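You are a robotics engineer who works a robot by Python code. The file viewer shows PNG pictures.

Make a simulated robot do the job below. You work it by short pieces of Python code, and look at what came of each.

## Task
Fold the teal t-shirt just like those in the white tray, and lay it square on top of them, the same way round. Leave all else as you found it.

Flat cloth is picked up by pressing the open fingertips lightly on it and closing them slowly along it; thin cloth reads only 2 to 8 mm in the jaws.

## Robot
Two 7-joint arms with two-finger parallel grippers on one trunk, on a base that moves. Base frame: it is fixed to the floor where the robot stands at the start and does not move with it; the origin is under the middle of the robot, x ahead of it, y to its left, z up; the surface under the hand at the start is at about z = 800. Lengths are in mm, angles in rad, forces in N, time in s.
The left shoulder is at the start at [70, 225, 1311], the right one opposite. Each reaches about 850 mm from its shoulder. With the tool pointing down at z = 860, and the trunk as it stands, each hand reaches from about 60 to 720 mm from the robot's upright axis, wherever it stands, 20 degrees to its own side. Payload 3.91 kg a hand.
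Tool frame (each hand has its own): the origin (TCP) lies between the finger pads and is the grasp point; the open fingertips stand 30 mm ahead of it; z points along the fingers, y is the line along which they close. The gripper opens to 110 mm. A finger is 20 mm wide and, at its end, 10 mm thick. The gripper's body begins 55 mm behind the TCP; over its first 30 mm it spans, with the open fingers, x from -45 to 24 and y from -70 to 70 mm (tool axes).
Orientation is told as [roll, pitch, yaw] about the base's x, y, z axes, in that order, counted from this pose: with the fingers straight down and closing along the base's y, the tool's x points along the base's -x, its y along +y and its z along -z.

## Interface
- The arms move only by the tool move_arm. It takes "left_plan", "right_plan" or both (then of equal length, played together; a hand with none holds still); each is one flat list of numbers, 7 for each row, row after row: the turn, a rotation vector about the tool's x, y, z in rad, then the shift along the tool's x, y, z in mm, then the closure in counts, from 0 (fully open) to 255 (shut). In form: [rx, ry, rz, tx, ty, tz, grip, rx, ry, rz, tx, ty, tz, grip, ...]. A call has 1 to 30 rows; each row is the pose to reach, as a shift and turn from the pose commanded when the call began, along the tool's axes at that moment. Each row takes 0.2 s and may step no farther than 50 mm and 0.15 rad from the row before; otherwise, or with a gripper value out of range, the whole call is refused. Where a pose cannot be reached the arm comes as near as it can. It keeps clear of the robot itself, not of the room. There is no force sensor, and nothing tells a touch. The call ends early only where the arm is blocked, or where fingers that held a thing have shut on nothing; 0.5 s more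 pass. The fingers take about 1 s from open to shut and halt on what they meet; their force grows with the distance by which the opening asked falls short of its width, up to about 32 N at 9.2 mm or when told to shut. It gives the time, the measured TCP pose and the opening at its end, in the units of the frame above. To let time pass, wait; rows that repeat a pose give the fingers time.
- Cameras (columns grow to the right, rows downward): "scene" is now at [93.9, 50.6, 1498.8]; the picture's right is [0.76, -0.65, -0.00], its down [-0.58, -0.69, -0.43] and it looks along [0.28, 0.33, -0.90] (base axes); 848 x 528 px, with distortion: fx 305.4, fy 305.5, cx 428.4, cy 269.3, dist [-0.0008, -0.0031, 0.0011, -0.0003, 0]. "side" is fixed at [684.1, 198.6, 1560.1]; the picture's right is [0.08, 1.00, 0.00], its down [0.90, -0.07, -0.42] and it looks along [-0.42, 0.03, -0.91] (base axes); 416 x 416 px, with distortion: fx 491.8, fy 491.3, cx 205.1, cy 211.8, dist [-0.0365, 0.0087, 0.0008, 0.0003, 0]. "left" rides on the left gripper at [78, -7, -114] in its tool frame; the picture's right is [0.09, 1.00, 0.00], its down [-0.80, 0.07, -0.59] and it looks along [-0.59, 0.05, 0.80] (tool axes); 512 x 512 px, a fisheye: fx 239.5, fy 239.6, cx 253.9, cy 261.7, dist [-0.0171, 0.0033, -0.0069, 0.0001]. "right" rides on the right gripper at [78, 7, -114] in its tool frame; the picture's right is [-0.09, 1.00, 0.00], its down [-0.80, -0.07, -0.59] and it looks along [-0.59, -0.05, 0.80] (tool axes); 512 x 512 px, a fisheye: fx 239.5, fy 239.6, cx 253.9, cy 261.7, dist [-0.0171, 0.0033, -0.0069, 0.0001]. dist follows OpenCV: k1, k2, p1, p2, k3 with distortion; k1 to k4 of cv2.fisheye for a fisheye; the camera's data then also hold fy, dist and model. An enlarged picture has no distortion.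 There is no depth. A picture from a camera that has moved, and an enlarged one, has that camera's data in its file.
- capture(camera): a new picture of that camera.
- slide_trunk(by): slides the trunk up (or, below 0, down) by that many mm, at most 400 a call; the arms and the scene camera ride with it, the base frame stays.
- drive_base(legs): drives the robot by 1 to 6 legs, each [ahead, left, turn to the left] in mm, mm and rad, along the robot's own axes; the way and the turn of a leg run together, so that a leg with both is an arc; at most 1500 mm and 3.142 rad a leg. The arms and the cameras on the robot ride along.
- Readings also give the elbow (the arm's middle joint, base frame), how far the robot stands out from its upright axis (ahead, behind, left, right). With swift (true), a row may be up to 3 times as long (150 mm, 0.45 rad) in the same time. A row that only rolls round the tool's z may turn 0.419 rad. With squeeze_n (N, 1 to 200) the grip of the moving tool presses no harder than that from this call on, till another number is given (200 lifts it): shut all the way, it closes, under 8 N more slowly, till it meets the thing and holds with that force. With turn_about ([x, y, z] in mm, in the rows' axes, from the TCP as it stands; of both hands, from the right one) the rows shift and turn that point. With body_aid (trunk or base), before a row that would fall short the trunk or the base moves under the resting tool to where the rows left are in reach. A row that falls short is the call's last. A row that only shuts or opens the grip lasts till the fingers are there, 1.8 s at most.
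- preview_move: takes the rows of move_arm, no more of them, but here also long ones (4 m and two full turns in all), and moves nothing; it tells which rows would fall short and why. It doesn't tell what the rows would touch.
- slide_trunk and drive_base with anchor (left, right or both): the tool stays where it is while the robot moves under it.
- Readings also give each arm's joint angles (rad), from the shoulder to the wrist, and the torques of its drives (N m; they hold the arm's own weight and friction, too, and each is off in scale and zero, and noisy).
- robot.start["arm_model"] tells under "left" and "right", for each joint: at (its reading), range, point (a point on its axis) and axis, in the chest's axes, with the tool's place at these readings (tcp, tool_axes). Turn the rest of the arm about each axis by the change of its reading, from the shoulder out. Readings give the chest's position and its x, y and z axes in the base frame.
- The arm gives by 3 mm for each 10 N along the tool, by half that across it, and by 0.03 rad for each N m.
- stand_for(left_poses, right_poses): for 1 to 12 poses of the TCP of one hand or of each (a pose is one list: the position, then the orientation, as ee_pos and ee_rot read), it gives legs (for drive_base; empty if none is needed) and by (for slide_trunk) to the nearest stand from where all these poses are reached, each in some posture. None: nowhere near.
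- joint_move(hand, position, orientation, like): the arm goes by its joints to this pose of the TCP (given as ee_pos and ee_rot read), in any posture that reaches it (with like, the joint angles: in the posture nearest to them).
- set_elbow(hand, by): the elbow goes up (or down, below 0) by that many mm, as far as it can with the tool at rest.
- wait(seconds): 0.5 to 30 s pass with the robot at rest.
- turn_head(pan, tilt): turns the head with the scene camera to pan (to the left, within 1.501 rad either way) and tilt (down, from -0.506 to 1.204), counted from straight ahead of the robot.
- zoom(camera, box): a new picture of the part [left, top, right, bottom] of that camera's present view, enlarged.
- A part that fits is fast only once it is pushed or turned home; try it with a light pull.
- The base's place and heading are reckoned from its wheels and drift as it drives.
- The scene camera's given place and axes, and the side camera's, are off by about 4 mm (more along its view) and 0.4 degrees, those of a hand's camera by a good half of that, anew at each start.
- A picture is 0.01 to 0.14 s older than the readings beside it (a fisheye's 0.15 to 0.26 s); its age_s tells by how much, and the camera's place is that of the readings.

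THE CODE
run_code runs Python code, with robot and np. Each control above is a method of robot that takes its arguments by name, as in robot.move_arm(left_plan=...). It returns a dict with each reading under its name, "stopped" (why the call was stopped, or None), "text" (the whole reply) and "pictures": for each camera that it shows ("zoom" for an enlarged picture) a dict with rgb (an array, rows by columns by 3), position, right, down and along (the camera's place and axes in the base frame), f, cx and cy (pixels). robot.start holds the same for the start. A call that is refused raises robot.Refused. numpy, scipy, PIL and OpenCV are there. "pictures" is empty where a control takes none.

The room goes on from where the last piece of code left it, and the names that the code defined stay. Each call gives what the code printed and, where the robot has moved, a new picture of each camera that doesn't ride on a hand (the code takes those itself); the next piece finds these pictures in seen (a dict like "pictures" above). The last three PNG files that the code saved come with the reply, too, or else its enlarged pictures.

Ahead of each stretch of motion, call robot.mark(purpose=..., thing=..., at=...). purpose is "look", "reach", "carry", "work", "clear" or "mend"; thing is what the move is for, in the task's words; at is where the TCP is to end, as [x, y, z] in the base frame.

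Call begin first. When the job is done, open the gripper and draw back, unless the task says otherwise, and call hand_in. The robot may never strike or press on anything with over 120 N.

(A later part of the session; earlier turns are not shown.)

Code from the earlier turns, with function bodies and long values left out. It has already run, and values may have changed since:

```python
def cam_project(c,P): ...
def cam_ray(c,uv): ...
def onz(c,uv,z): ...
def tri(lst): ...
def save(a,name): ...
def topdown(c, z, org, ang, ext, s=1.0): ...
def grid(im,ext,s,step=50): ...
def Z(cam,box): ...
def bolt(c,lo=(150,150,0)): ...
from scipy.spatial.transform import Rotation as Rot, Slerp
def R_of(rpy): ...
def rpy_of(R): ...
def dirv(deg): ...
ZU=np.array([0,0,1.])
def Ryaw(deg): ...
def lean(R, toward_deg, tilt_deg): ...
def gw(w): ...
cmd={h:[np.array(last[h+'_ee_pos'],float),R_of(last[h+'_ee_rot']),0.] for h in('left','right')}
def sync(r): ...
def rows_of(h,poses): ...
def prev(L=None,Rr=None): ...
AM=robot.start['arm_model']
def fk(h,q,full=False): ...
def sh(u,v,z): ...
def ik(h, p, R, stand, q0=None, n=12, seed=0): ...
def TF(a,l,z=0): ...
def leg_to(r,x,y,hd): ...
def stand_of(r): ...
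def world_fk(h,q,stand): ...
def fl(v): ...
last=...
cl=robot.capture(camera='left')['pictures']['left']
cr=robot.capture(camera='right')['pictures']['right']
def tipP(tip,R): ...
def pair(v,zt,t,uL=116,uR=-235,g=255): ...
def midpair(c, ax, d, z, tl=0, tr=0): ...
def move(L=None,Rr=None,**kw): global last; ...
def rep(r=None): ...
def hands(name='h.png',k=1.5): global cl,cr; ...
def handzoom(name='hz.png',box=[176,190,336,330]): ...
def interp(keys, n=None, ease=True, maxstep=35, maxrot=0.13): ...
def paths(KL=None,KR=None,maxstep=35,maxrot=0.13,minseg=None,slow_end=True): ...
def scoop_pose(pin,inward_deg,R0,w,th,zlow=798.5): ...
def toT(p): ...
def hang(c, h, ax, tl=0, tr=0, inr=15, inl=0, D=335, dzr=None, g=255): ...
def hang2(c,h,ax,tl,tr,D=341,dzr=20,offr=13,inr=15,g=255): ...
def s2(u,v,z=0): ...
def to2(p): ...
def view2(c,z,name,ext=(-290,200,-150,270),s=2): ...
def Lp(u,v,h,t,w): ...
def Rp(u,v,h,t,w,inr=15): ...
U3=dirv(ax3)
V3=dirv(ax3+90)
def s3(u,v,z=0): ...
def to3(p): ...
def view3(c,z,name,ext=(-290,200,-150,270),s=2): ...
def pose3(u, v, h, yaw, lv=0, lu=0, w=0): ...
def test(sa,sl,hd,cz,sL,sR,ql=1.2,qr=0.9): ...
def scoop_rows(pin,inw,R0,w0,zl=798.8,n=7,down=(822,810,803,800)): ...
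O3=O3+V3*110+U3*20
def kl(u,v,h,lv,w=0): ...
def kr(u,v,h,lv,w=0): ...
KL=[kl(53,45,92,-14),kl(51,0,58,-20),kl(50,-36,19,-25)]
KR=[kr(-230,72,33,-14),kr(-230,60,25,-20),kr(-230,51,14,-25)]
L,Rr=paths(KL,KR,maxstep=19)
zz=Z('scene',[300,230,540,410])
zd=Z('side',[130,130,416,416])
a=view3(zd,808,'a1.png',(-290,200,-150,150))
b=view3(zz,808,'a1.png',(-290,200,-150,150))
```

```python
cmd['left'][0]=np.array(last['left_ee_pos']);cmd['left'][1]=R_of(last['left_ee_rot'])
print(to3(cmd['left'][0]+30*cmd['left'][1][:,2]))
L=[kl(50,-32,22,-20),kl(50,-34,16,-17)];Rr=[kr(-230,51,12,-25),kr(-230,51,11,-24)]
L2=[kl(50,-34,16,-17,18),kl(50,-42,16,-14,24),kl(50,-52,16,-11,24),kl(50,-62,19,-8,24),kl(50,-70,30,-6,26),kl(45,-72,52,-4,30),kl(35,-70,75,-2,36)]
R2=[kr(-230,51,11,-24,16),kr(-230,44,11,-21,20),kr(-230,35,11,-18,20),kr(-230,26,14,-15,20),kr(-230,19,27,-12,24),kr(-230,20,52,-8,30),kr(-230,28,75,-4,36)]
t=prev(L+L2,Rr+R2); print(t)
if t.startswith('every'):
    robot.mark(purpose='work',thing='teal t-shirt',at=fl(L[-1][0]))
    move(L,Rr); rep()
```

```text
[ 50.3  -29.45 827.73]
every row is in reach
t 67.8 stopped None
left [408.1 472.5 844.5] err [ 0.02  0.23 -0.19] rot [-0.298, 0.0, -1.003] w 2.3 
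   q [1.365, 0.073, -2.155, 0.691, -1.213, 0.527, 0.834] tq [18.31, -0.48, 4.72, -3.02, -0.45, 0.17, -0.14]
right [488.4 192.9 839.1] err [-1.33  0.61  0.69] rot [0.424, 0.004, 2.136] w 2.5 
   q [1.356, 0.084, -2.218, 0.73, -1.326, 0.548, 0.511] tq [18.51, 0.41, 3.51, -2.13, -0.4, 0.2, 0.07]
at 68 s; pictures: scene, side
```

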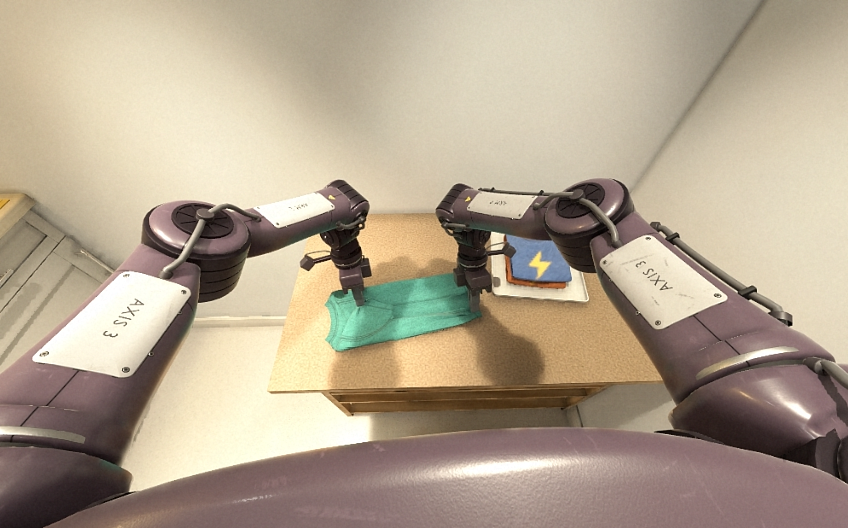

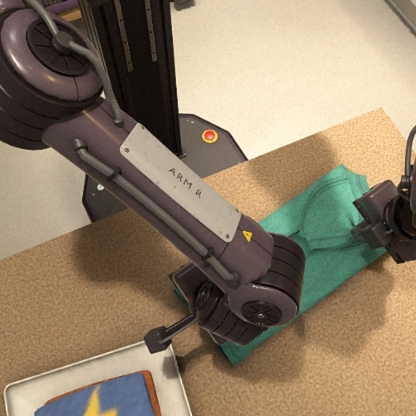

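```python
robot.mark(purpose='clear',thing='teal t-shirt',at=fl(L2[-1][0]))
move(L2,R2); rep(); hands(); zz=Z('scene',[300,230,540,410]); save(zz['rgb'],'z.png')
zd=Z('side',[130,130,416,416]); a=view3(zd,808,'a1.png',(-290,200,-150,150));b=view3(zz,808,'a1.png',(-290,200,-150,150)); save(np.hstack([a,b]),'a1.png')
```

```text
t 75.8 stopped None
left [440.  475.  903.9] err [ 0.01  0.19 -1.08] rot [-0.042, 0.0, -1.005] w 36.3 
   q [1.513, 0.258, -2.007, 1.089, -1.159, 0.185, 1.019] tq [18.46, -0.64, 7.59, -2.09, -0.21, 0.23, -0.23]
right [499.7 200.6 905.7] err [-0.9   1.38  0.77] rot [0.075, -0.002, 2.138] w 35.5 
   q [1.541, 0.476, -2.002, 1.408, -1.175, 0.094, 0.796] tq [16.75, 0.78, 7.03, -0.34, -0.05, 0.06, 0.05]
at 76 s; pictures: scene, side, h.png, z.png, a1.png
```

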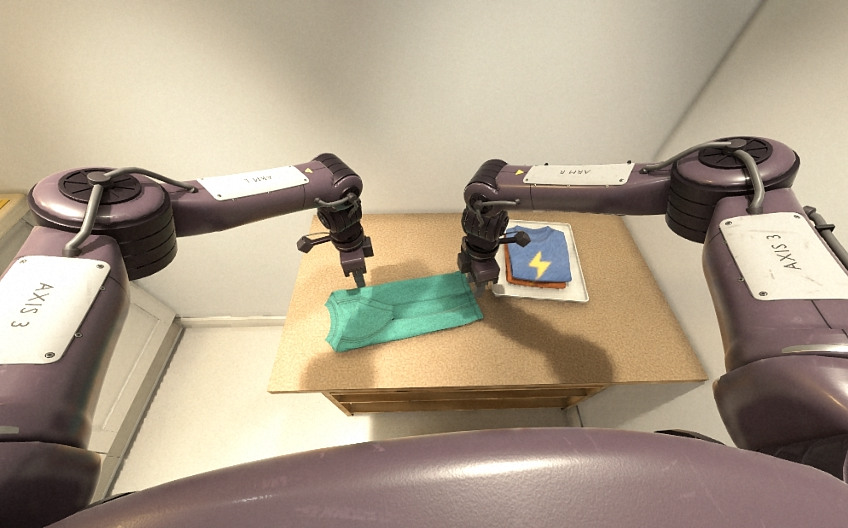

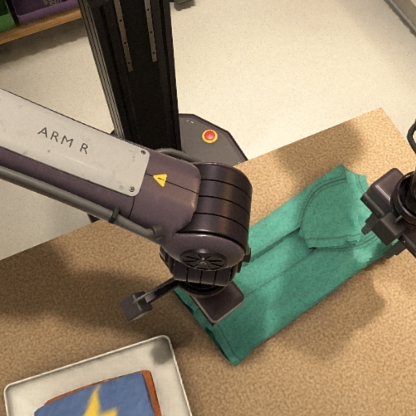

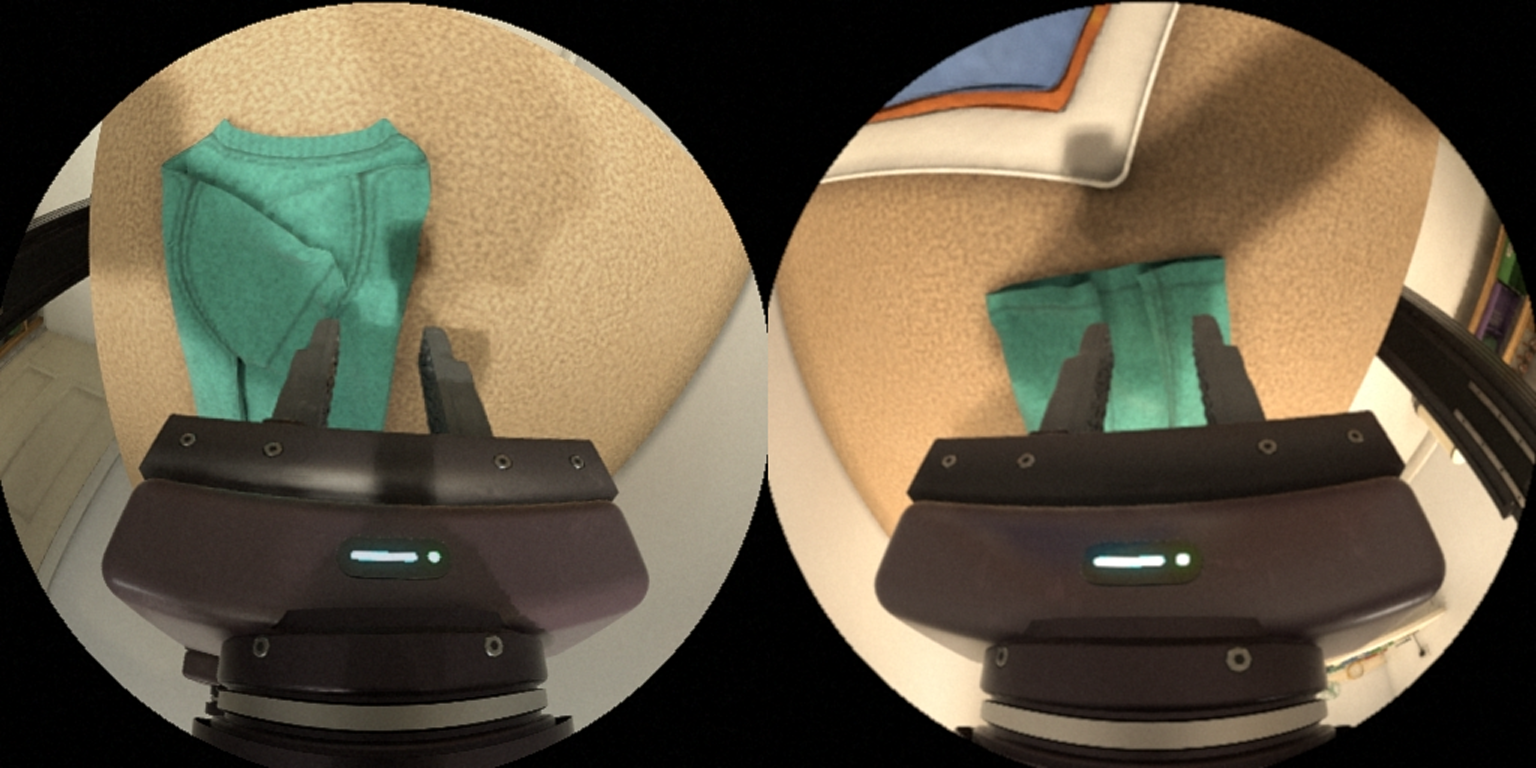

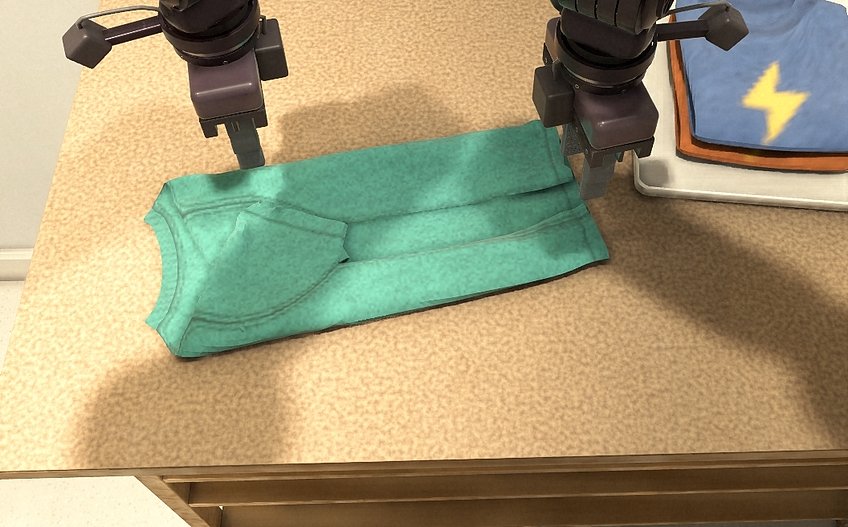

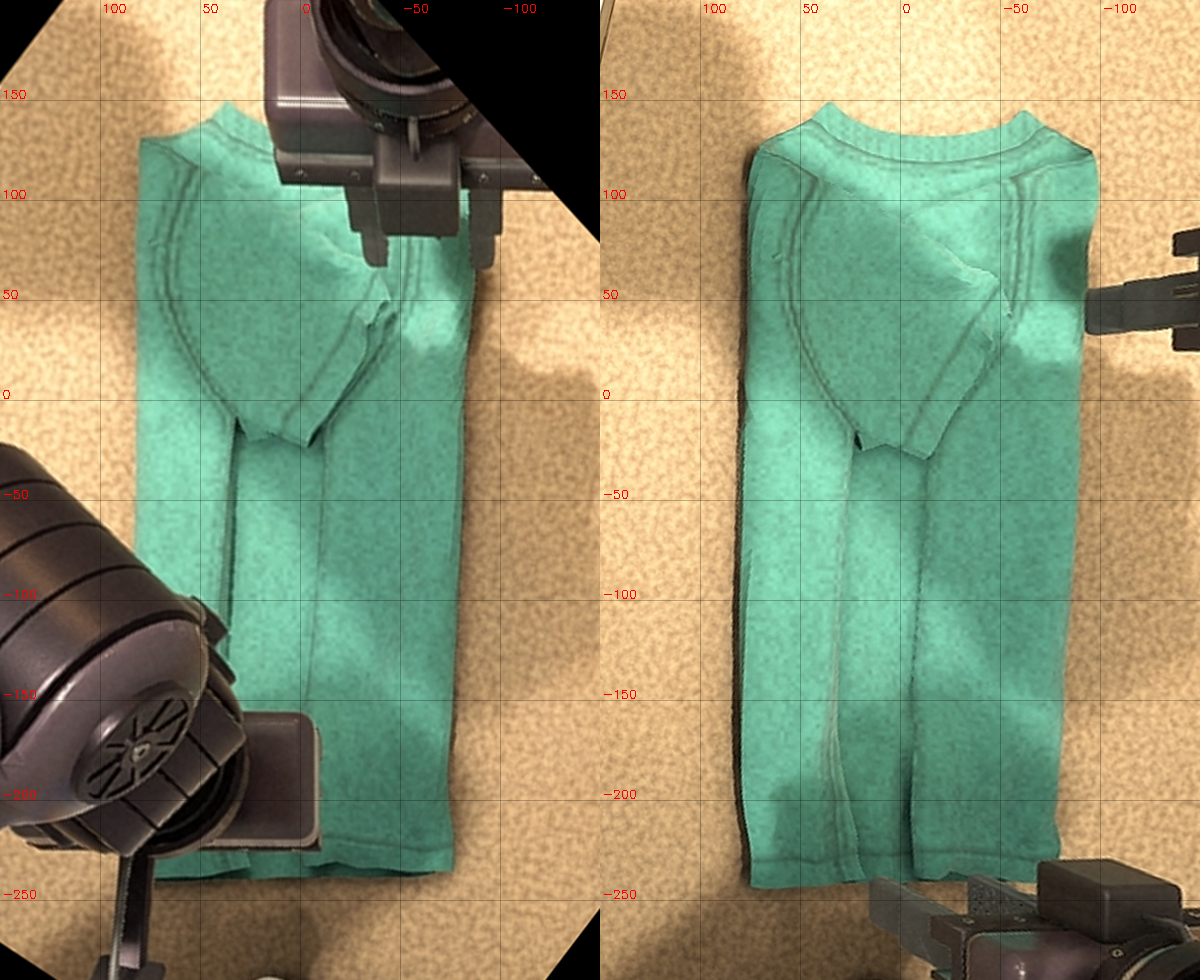

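```python
cen=s3(-47,-2.5); ax4=121.5; U4=dirv(ax4);V4=dirv(ax4+90); O4=cen+47*U4
def s4(u,v,z=0): return O4+u*U4+v*V4+z*ZU
def to4(p): d=np.asarray(p)-O4; return np.array([d@U4,d@V4,p[2]])
def view4(c,z,name=None,ext=(-290,200,-150,150),s=2):
    im=grid(topdown(c,z,O4,np.radians(ax4),ext,s),ext,s)
    if name: save(im,name)
    return im
# left = far hand (camera outward, far side), right = near hand (camera toward the robot)
def pl(u,h,lu=0,w=0,v=-58,out=0):
    R=lean(lean(Ryaw(ax4+90),ax4,lu),ax4+90,out); return (tipP(s4(u,v,800+h),R),R,gw(w))
def pr(u,h,lu=0,w=0,v=58,out=0):
    R=lean(lean(Ryaw(ax4-90),ax4,lu),ax4-90,out); return (tipP(s4(u,v,800+h),R),R,gw(w))
def asif(pose,standX,standNow):
    Rx=Rot.from_euler('z',standNow[2]-standX[2],degrees=True).as_matrix()
    p=Rx@(pose[0]-np.array([standX[0],standX[1],standX[3]]))+np.array([standNow[0],standNow[1],standNow[3]])
    return (p,Rx@pose[1],pose[2])
stand=stand_of(last)
tests=[(-225,0,5),(-130,100,0),(-76,18,-20)]
res=[]
for sa in (40,70,100):
  for sl in (30,70,110,150):
    for hd in (20,10,0):
        s_=TF(sa,sl); st_=(s_[0],s_[1],hd,1310); e=0; mg=9
        for h,f,q0 in(('left',pl,[1.5,0.2,-2.0,1.1,-1.1,0.3,-0.3]),('right',pr,[1.5,0.3,-2.0,1.4,-1.2,0.2,2.4])):
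            rg=np.array(AM[h]['range'])
            for t_ in (tests[0],tests[2]):
                pz=f(*t_); o=ik(h,pz[0],pz[1],st_,np.array(q0)); e+=o[1]; mg=min(mg,np.min(np.minimum(o[2]-rg[:,0],rg[:,1]-o[2])))
        res.append((round(e),-round(mg,2),sa,sl,hd))
res.sort(); print(res[:14])
```

```text
[(0, np.float64(-0.09), 70, 150, 0), (0, np.float64(-0.04), 70, 30, 20), (0, np.float64(-0.04), 100, 110, 0), (0, np.float64(-0.02), 40, 150, 0), (0, np.float64(-0.0), 70, 70, 10), (1, np.float64(-0.0), 100, 150, 10), (2, np.float64(-0.0), 100, 150, 20), (3, np.float64(-0.0), 40, 110, 10), (6, np.float64(-0.0), 70, 110, 0), (7, np.float64(-0.0), 40, 30, 20), (7, np.float64(-0.0), 70, 150, 10), (9, np.float64(-0.0), 100, 110, 20), (11, np.float64(-0.0), 40, 70, 10), (12, np.float64(-0.0), 100, 70, 20)]
at 76 s; pictures: none, as the robot has not moved
```

```python
def seqprev(st_,tests,outs=(0,0),vs=(-58,58)):
    L=[asif(pl(*t_,v=vs[0],out=outs[0]),st_,stand) for t_ in tests]; Rr=[asif(pr(*t_,v=vs[1],out=outs[1]),st_,stand) for t_ in tests]
    def mid(h,P,off):
        Rm=Slerp([0,1],Rot.from_matrix([cmd[h][1],P[1]]))(0.5).as_matrix(); return ((cmd[h][0]+P[0])/2+off,Rm,0)
    return prev([mid('left',L[0],V3*-20+U3*30)]+L,[mid('right',Rr[0],V3*40-U3*20)]+Rr)
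T=[(-233,45,4),(-233,0,4),(-214,0,7),(-180,60,3),(-130,100,-3),(-100,60,-12),(-76,18,-20),(-130,60,0),(-205,0,7),(-195,120,0),(-195,230,0)]
for sa,sl,hd,cz in [(70,150,0,1310),(70,110,5,1310),(80,120,0,1310),(80,120,0,1250),(70,70,10,1250),(80,160,-8,1310),(80,160,-8,1250)]:
    s_=TF(sa,sl); st_=(s_[0],s_[1],hd,cz); print((sa,sl,hd,cz),seqprev(st_,T)[:420])
```

```text
(70, 150, 0, 1310) right hand would fall short: row 7, 8, 9 (row 7: the arm would meet the robot's body; short by 17.0 mm and 0.052 rad; another posture of the arm reaches the last pose; with body_aid the robot looks for a place from which the rows are in reach)
(70, 110, 5, 1310) right hand would fall short: row 7, 8, 9 (row 7: the arm would meet the robot's body; short by 18.0 mm and 0.052 rad; another posture of the arm reaches the last pose; with body_aid the robot looks for a place from which the rows are in reach)
(80, 120, 0, 1310) right hand would fall short: row 7, 8, 9 (row 7: the arm would meet the robot's body; short by 33.0 mm and 0.105 rad; another posture of the arm reaches the last pose; with body_aid the robot looks for a place from which the rows are in reach)
(80, 120, 0, 1250) right hand would fall short: row 7, 8, 9 (row 7: the arm would meet the robot's body; short by 27.0 mm and 0.087 rad; another posture of the arm reaches the last pose; with body_aid the robot looks for a place from which the rows are in reach)
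(70, 70, 10, 1250) right hand would fall short: row 7, 8, 9 (row 7: the arm would meet the robot's body; short by 18.0 mm and 0.052 rad; another posture of the arm reaches the last pose; with body_aid the robot looks for a place from which the rows are in reach)
(80, 160, -8, 1310) right hand would fall short: row 7, 8, 9 (row 7: the arm would meet the robot's body; short by 42.0 mm and 0.14 rad; another posture of the arm reaches the last pose; with body_aid the robot looks for a place from which the rows are in reach)
(80, 160, -8, 1250) right hand would fall short: row 7, 8, 9 (row 7: the arm would meet the robot's body; short by 36.0 mm and 0.105 rad; another posture of the arm reaches the last pose; with body_aid the robot looks for a place from which the rows are in reach)
at 76 s; pictures: scene, side
```

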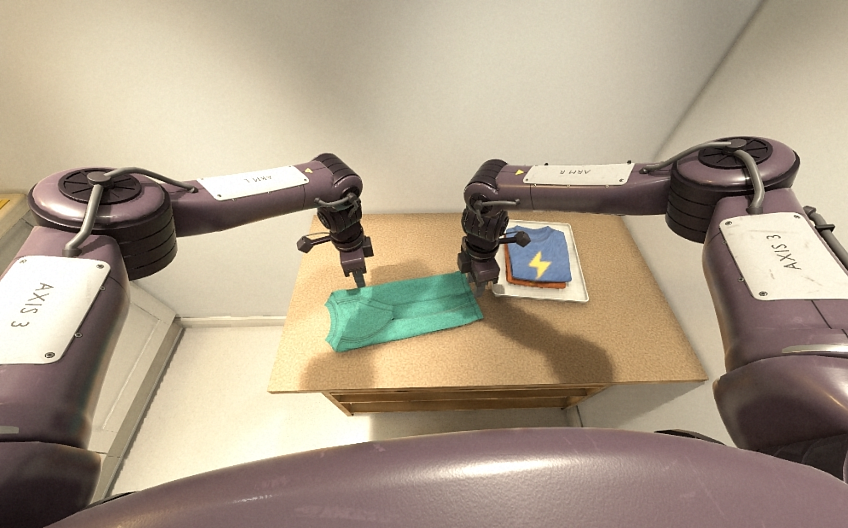

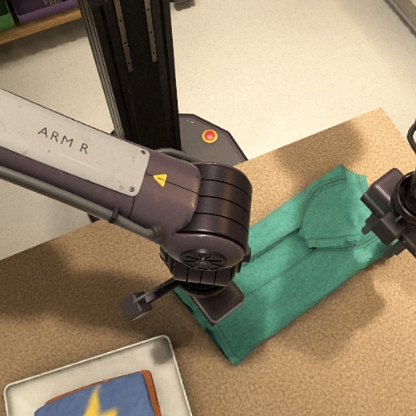

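```python
for D_,le in [(195,-16),(215,-20)]:
  T=[(-233,45,4),(-233,0,4),(-214,0,7),(-195,55,3),(-165,95,-2),(-130,65,-10),(94-D_,18,le),(120-D_,25,le/2),(40-D_,70,0),(-45-D_,0,4),(-25-D_,0,7),(-25-D_,120,0),(-25-D_,230,0)]
  for sa,sl,hd,cz in [(70,150,0,1310),(70,110,5,1310),(70,110,5,1250),(70,70,10,1250),(80,90,5,1250)]:
    s_=TF(sa,sl); st_=(s_[0],s_[1],hd,cz); print(D_,(sa,sl,hd,cz),seqprev(st_,T)[:330])
```

```text
195 (70, 150, 0, 1310) right hand would fall short: row 8, 9 (row 8: the arm would meet the robot's body; short by 47.0 mm and 0.087 rad; another posture of the arm reaches the last pose; with body_aid the robot looks for a place from which the rows are in reach)
195 (70, 110, 5, 1310) right hand would fall short: row 8, 9 (row 8: the arm would meet the robot's body; short by 48.0 mm and 0.087 rad; another posture of the arm reaches the last pose; with body_aid the robot looks for a place from which the rows are in reach)
195 (70, 110, 5, 1250) right hand would fall short: row 8, 9 (row 8: the arm would meet the robot's body; short by 48.0 mm and 0.087 rad; another posture of the arm reaches the last pose; with body_aid the robot looks for a place from which the rows are in reach)
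195 (70, 70, 10, 1250) right hand would fall short: row 8, 9 (row 8: the arm would meet the robot's body; short by 48.0 mm and 0.087 rad; another posture of the arm reaches the last pose; with body_aid the robot looks for a place from which the rows are in reach)
195 (80, 90, 5, 1250) right hand would fall short: row 8, 9 (row 8: the arm would meet the robot's body; short by 58.0 mm and 0.105 rad; another posture of the arm reaches the last pose; with body_aid the robot looks for a place from which the rows are in reach)
215 (70, 150, 0, 1310) right hand would fall short: row 8, 9 (row 8: the arm would meet the robot's body; short by 42.0 mm and 0.14 rad; another posture of the arm reaches the last pose; with body_aid the robot looks for a place from which the rows are in reach)
215 (70, 110, 5, 1310) right hand would fall short: row 8, 9 (row 8: the arm would meet the robot's body; short by 42.0 mm and 0.14 rad; another posture of the arm reaches the last pose; with body_aid the robot looks for a place from which the rows are in reach)
215 (70, 110, 5, 1250) right hand would fall short: row 8, 9 (row 8: the arm would meet the robot's body; short by 41.0 mm and 0.14 rad; another posture of the arm reaches the last pose; with body_aid the robot looks for a place from which the rows are in reach)
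215 (70, 70, 10, 1250) right hand would fall short: row 8, 9 (row 8: the arm would meet the robot's body; short by 42.0 mm and 0.14 rad; another posture of the arm reaches the last pose; with body_aid the robot looks for a place from which the rows are in reach)
215 (80, 90, 5, 1250) right hand would fall short: row 8, 9 (row 8: the arm would meet the robot's body; short by 50.0 mm and 0.175 rad; another posture of the arm reaches the last pose; with body_aid the robot looks for a place from which the rows are in reach)
at 76 s; pictures: scene, side
```

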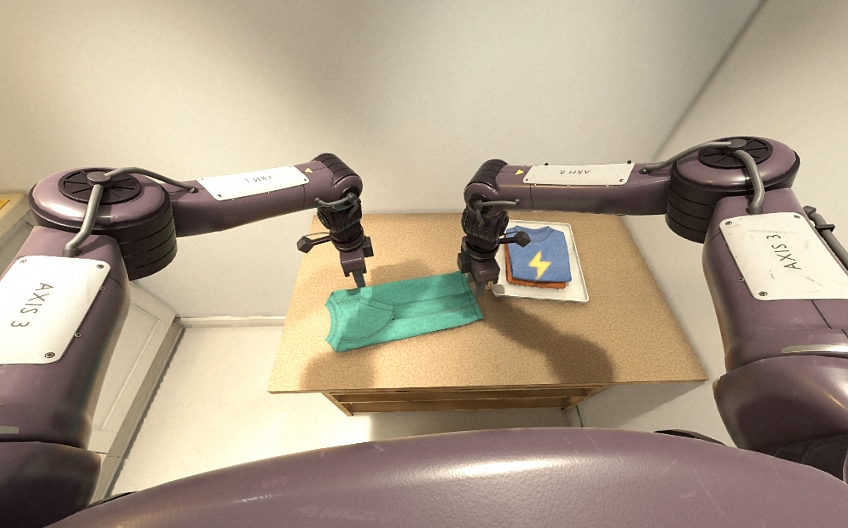

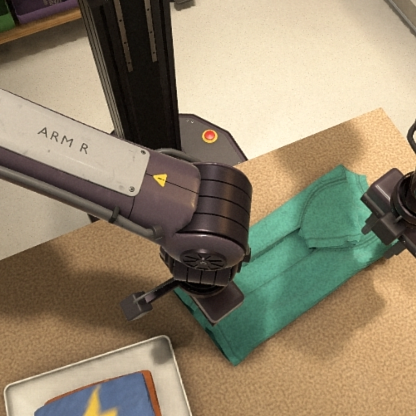

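```python
import re
def scan(st_,us,h=10):
    T=[(-200,45,0)]+[(u,h,0) for u in us]
    t=seqprev(st_,T)
    if t.startswith('every'): return us[-1],'all'
    rows=[int(x) for x in re.findall(r'\(row (\d+):',t)]; r=min(rows)
    return (us[r-4] if r>=4 else None), t[:5]+t[t.find('(row'):t.find('(row')+48]
for sa,sl,hd,cz in [(70,150,0,1310),(70,150,0,1230),(40,150,0,1230),(70,110,10,1230),(40,110,10,1230),(100,110,10,1230),(40,70,20,1230),(80,70,20,1230),(20,140,24.2,1230)]:
    s_=TF(sa,sl); st_=(s_[0],s_[1],hd,cz)
    print((sa,sl,hd,cz),scan(st_,list(range(-200,-400,-15))),scan(st_,list(range(-200,60,15))))
```

```text
(70, 150, 0, 1310) (-290, "left (row 10: the arm would meet the robot's body; sh") (-80, "right(row 12: the arm would meet the robot's body; sh")
(70, 150, 0, 1230) (-305, 'left (row 11: the arm would meet the other arm; short') (-65, "right(row 13: the arm would meet the robot's body; sh")
(40, 150, 0, 1230) (-275, 'left (row 9: the arm would meet the other arm; short ') (-80, "right(row 12: the arm would meet the robot's body; sh")
(70, 110, 10, 1230) (-290, 'left (row 10: the arm would meet the other arm; short') (-35, "right(row 15: the arm would meet the robot's body; sh")
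(40, 110, 10, 1230) (-320, "left (row 12: the arm would meet the robot's body; sh") (-35, "right(row 15: the arm would meet the robot's body; sh")
(100, 110, 10, 1230) (-320, "left (row 12: the arm would meet the robot's body; sh") (-20, "right(row 16: the arm would meet the robot's body; sh")
(40, 70, 20, 1230) (-200, 'left (row 4: the arm would meet the other arm; short ') (-20, "right(row 16: the arm would meet the robot's body; sh")
(80, 70, 20, 1230) (-275, "left (row 9: the arm would meet the robot's body; sho") (-5, "right(row 17: the arm would meet the robot's body; sh")
(20, 140, 24.2, 1230) (None, "left (row 2: the arm would meet the robot's body; sho") (None, "left (row 2: the arm would meet the robot's body; sho")
at 76 s; pictures: scene, side
```

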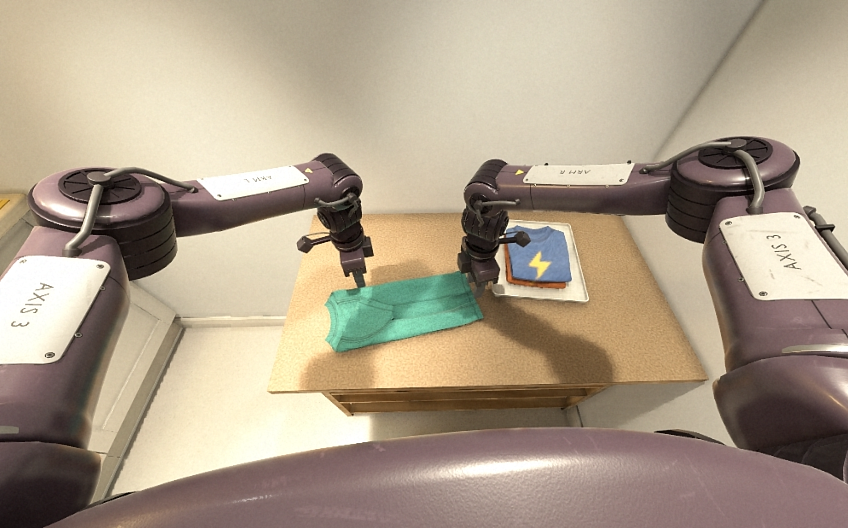

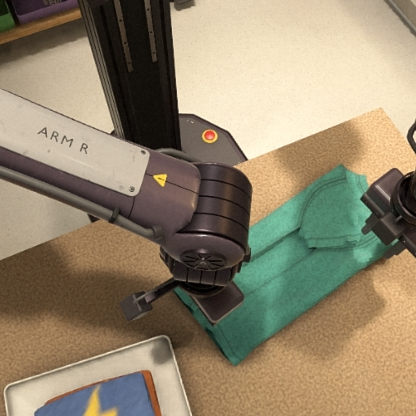

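```python
s_=TF(85,110); stA=(s_[0],s_[1],10.0,stand[3]-80)
RLc=Ryaw(ax4+90);RRc=Ryaw(ax4-90)
hl=scoop_pose(s4(-213,-57),ax4,RLc,42,5,850); hr=scoop_pose(s4(-213,58),ax4,RRc,42,5,850)
al=asif(hl,stA,stand);ar=asif(hr,stA,stand); print(toT(al[0]),toT(ar[0]),al[0][2])
def midp(h,P,off,s=0.5):
    Rm=Slerp([0,1],Rot.from_matrix([cmd[h][1],P[1]]))(s).as_matrix(); return (cmd[h][0]*(1-s)+P[0]*s+off,Rm,P[2])
L,Rr=paths([midp('left',al,V3*-10+U3*12),al],[midp('right',ar,V3*12-U3*15),ar],maxstep=30,maxrot=0.135)
t=prev(L,Rr); print(len(L),t)
if t.startswith('every'):
    robot.mark(purpose='reach',thing='teal t-shirt',at=fl(hl[0]))
    move(L,Rr); rep()
```

```text
[559.2  192.25] [455.64 142.24] 962.1518902541914
11 every row is in reach
t 79.0 stopped None
left [459.9 371.4 961.8] err [-0.47  0.29 -0.35] rot [-0.086, -0.005, -2.346] w 40.3 
   q [1.566, 0.009, -1.901, 1.035, -1.367, 0.15, -0.155] tq [18.13, 0.46, 7.56, -1.85, -0.18, -0.01, -0.08]
right [379.1 290.4 963.3] err [-0.92  1.56  1.15] rot [0.087, 0.007, 0.796] w 41.6 
   q [1.527, 0.365, -1.789, 1.693, -1.276, -0.017, 2.517] tq [15.23, 1.67, 8.48, 0.7, 0.15, 0.13, 0.02]
at 79 s; pictures: scene, side
```

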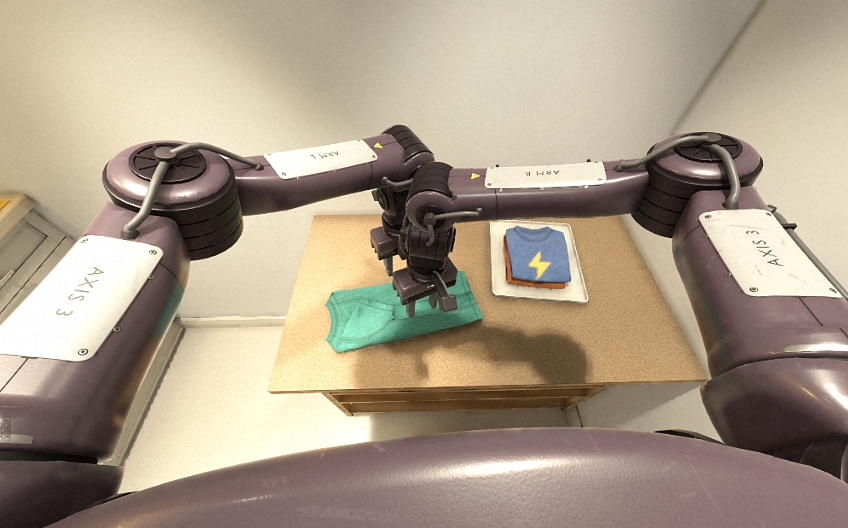

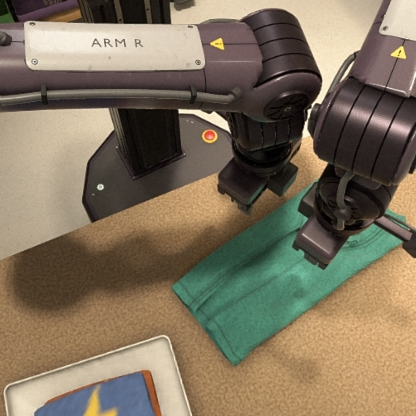

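```python
def ride(r0,r1):
    # carry the commanded poses along with the base / trunk
    a=stand_of(r0);b=stand_of(r1)
    for h in cmd:
        p,R,g=asif(cmd[h],a,b); cmd[h]=[p,R,g]
r0=last; leg=leg_to(last,stA[0],stA[1],stA[2]); print(leg)
last=robot.drive_base(legs=[leg]); print(last['stopped'],last['robot x, y, heading'],last['stands out'])
if last['stopped'] is None:
    last=robot.slide_trunk(by=-80); print(last['stopped'],last['chest position'])
ride(r0,last); stand=stand_of(last); rep(); hands()
a=view4(cl,805,None,(-300,-120,-120,120),3); b=view4(cr,805,None,(-300,-120,-120,120),3); save(np.hstack([a,b]),'a1.png')
for h in cmd: print(h,to4(cmd[h][0]+30*cmd[h][1][:,2]))
```

```text
[66.59051986880309, -27.957203644032866, -0.24746707480056704]
None [39.1, 128.6, 0.173] [640.0, 260.0, 280.0, 380.0]
None [48.6, 132.5, 1230.8]
t 83.0 stopped None
left [573.4 238.9 882.7] err [2.75 6.28 1.85] rot [-0.084, -0.005, -2.587] w 40.3 
   q [1.531, 0.016, -1.824, 1.009, -1.415, 0.086, -0.187] tq [17.92, -0.76, 7.34, -1.04, -0.13, 0.09, -0.16]
right [475.  180.  884.1] err [2.5  7.32 3.25] rot [0.087, 0.005, 0.553] w 41.6 
   q [1.532, 0.367, -1.791, 1.695, -1.274, -0.012, 2.515] tq [15.53, 0.63, 8.19, 0.74, 0.18, 0.03, 0.06]
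left [-235.97  -51.97  850.97]
right [-235.79   63.03  850.97]
at 83 s; pictures: scene, side, h.png, a1.png
```

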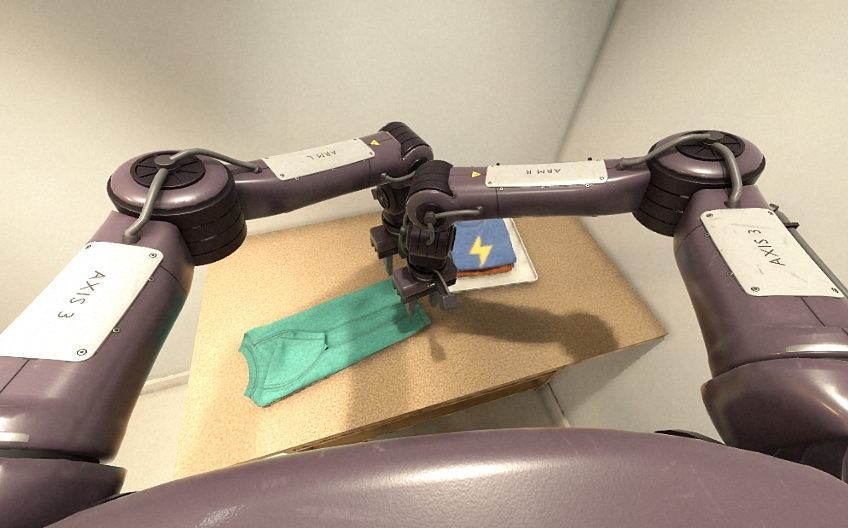

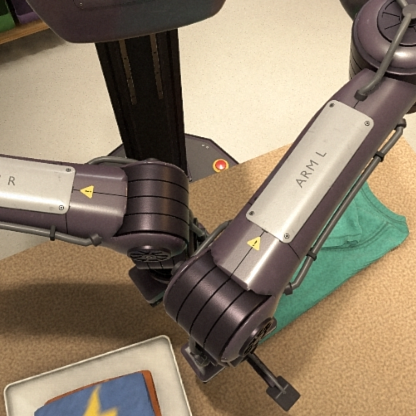

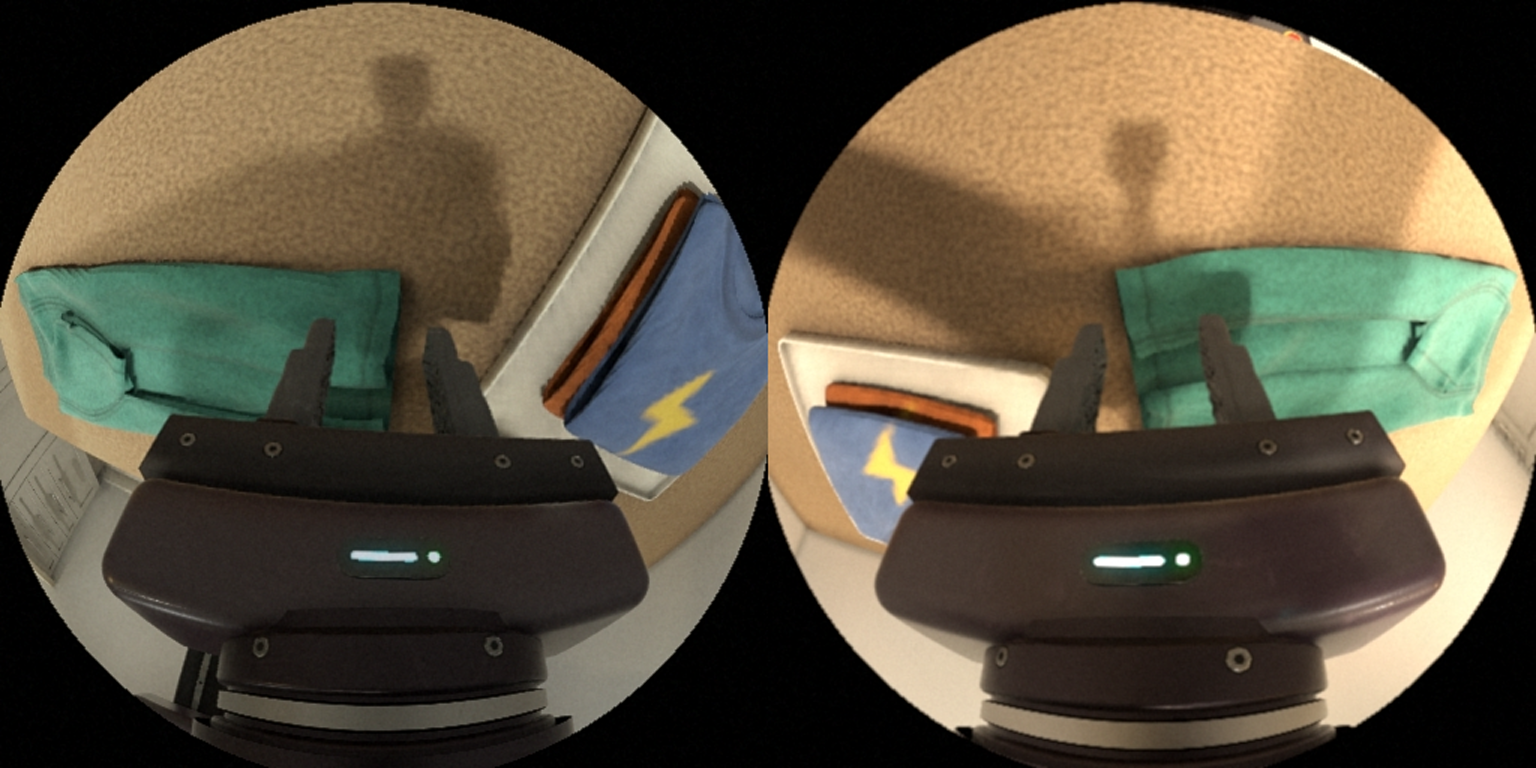

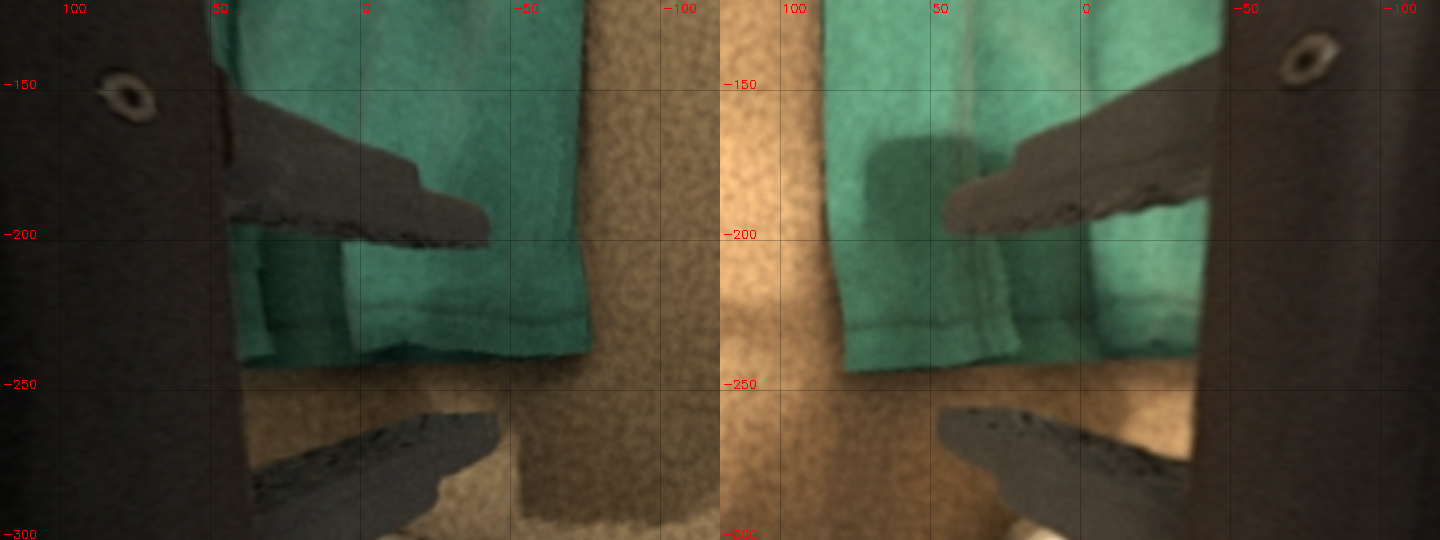

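```python
cmd['left'][0]=np.array(last['left_ee_pos'])-[-0.4,0.4,-0.35];cmd['left'][1]=R_of(last['left_ee_rot'])
cmd['right'][0]=np.array(last['right_ee_pos'])-[-0.5,1.7,1.15];cmd['right'][1]=R_of(last['right_ee_rot'])
def scoop4(pin,inw,R0,sched,zl=798.8,down=(834,819,808,802,799.8)):
    w0,t0=sched[0]
    P=[scoop_pose(pin,inw,R0,w0,t0,z) for z in list(down)+[zl]]
    for w,t in sched[1:]: P.append(scoop_pose(pin,inw,R0,w,t,zl))
    p,R,g=P[-1]; P.append((p+dirv(inw)*1.0,R,255)); return P
sched=[(39,5.5),(34,6.3),(29,7.5),(24,9),(19,11),(14,12.5),(9,12.5)]
L=scoop4(s4(-207,-56),ax4,RLc,sched); Rr=scoop4(s4(-211,59),ax4,RRc,sched)
t=prev(L,Rr); print(t)
if t.startswith('every'):
    robot.mark(purpose='work',thing='teal t-shirt',at=fl(L[-1][0]))
    move(L,Rr); rep(); hands(); a,b=handzoom()
```

```text
every row is in reach
t 86.5 stopped None
left [563.6 251.5 831.8] err [ 0.85 -1.73  1.65] rot [-0.216, -0.005, -2.588] w 3.8 
   q [1.471, -0.134, -2.032, 0.806, -1.386, 0.187, -0.227] tq [14.55, 1.0, 3.56, -2.28, -0.85, -0.34, -0.11]
right [466.8 191.8 832.5] err [0.01 2.07 2.35] rot [0.223, 0.002, 0.551] w 6.1 
   q [1.4, 0.396, -1.813, 1.623, -1.105, -0.026, 2.396] tq [12.52, 1.41, 5.66, 1.96, -0.1, 0.28, 0.05]
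at 87 s; pictures: scene, side, h.png, hz.png
```

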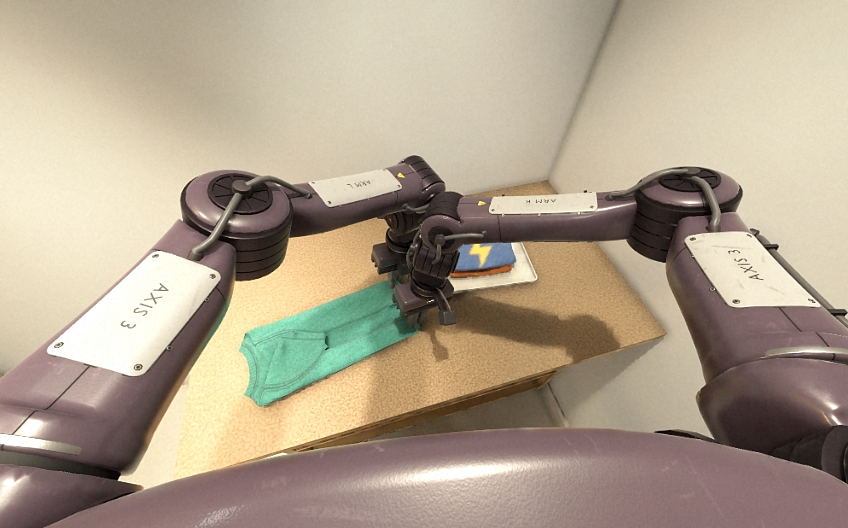

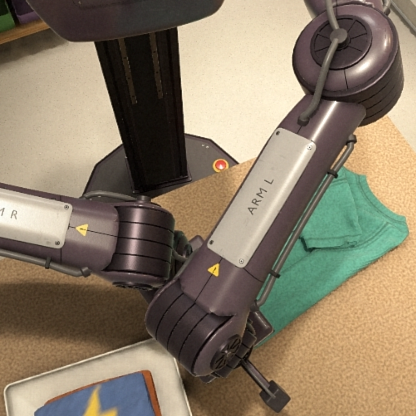

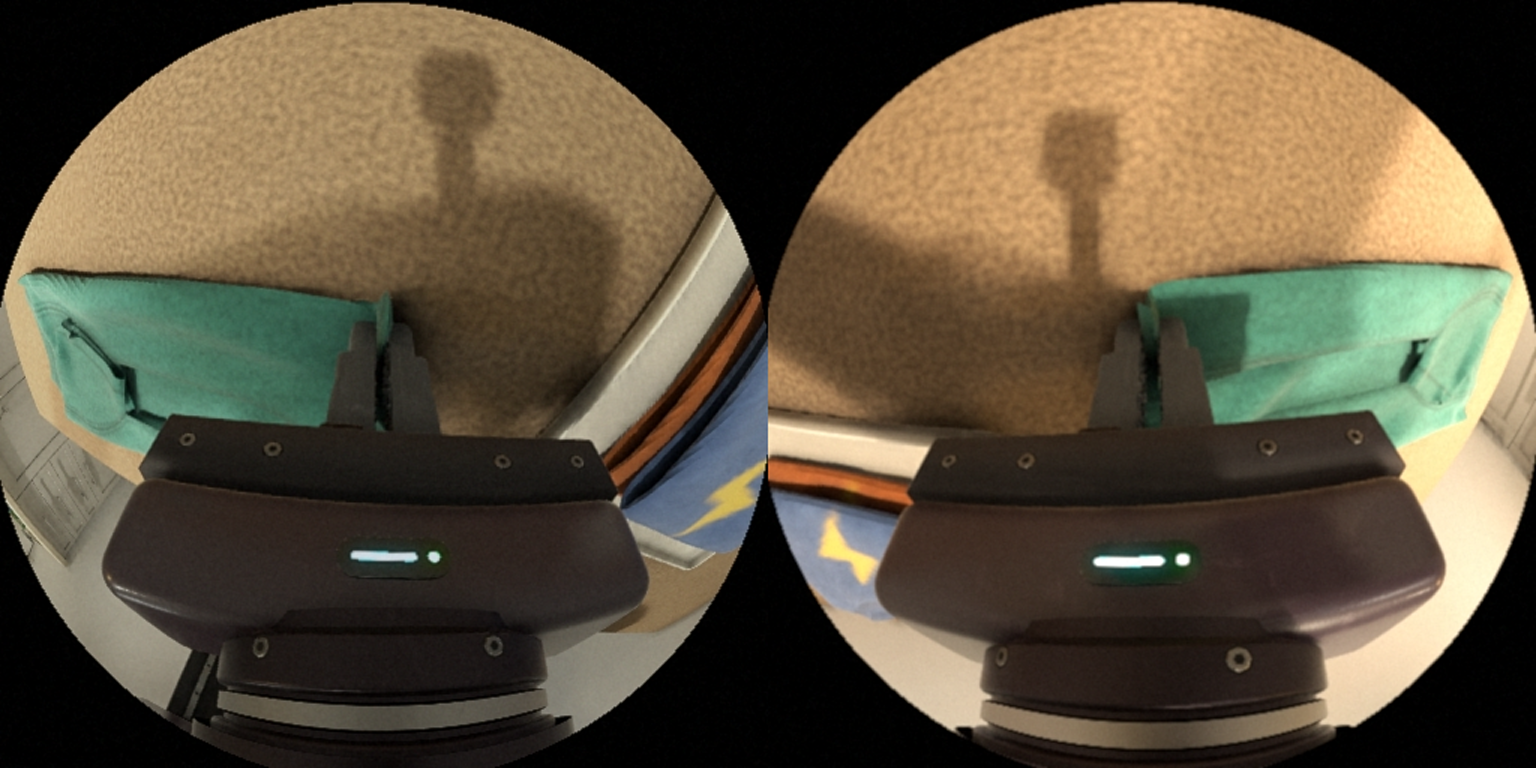

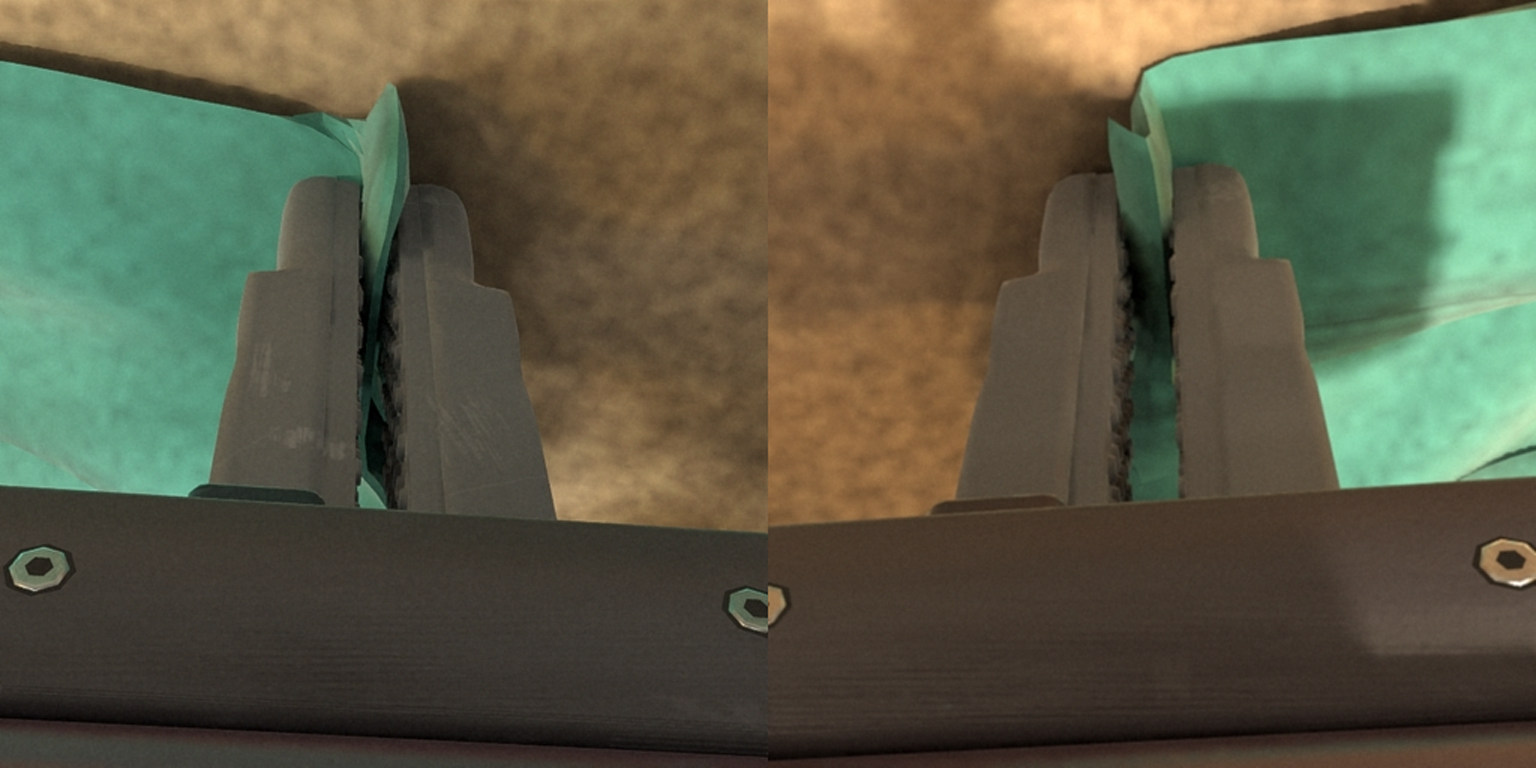

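```python
def both(u,h,lu,w=0,du=2): return pl(u+du,h,lu,w,v=-56),pr(u-du,h,lu,w,v=59)
K=[both(-205,18,11),both(-186,60,6),both(-158,98,-2)]
L,Rr=paths([a for a,b in K],[b for a,b in K],maxstep=20)
t=prev(L,Rr); print(len(L),t)
if t.startswith('every'):
    robot.mark(purpose='work',thing='teal t-shirt',at=fl(pl(93,18,-18,v=-56)[0]))
    move(L,Rr); rep(); hands(); zz=Z('scene',[220,250,460,430]); save(zz['rgb'],'z.png')
```

```text
7 every row is in reach
t 88.5 stopped None
left [530.2 306.4 926.2] err [-0.19  0.36 -1.78] rot [0.035, 0.002, -2.59] w 3.8 
   q [1.766, 0.4, -1.972, 1.574, -1.21, 0.175, -0.021] tq [17.34, 0.6, 9.3, -2.09, 0.03, 0.11, -0.1]
right [434.8 243.8 928.3] err [0.37 1.26 0.32] rot [-0.035, 0.004, 0.552] w 5.2 
   q [1.728, 0.059, -1.854, 1.669, -1.318, 0.117, 2.796] tq [15.29, 1.59, 7.94, -0.42, -0.08, 0.15, 0.11]
at 89 s; pictures: scene, side, h.png, z.png
```

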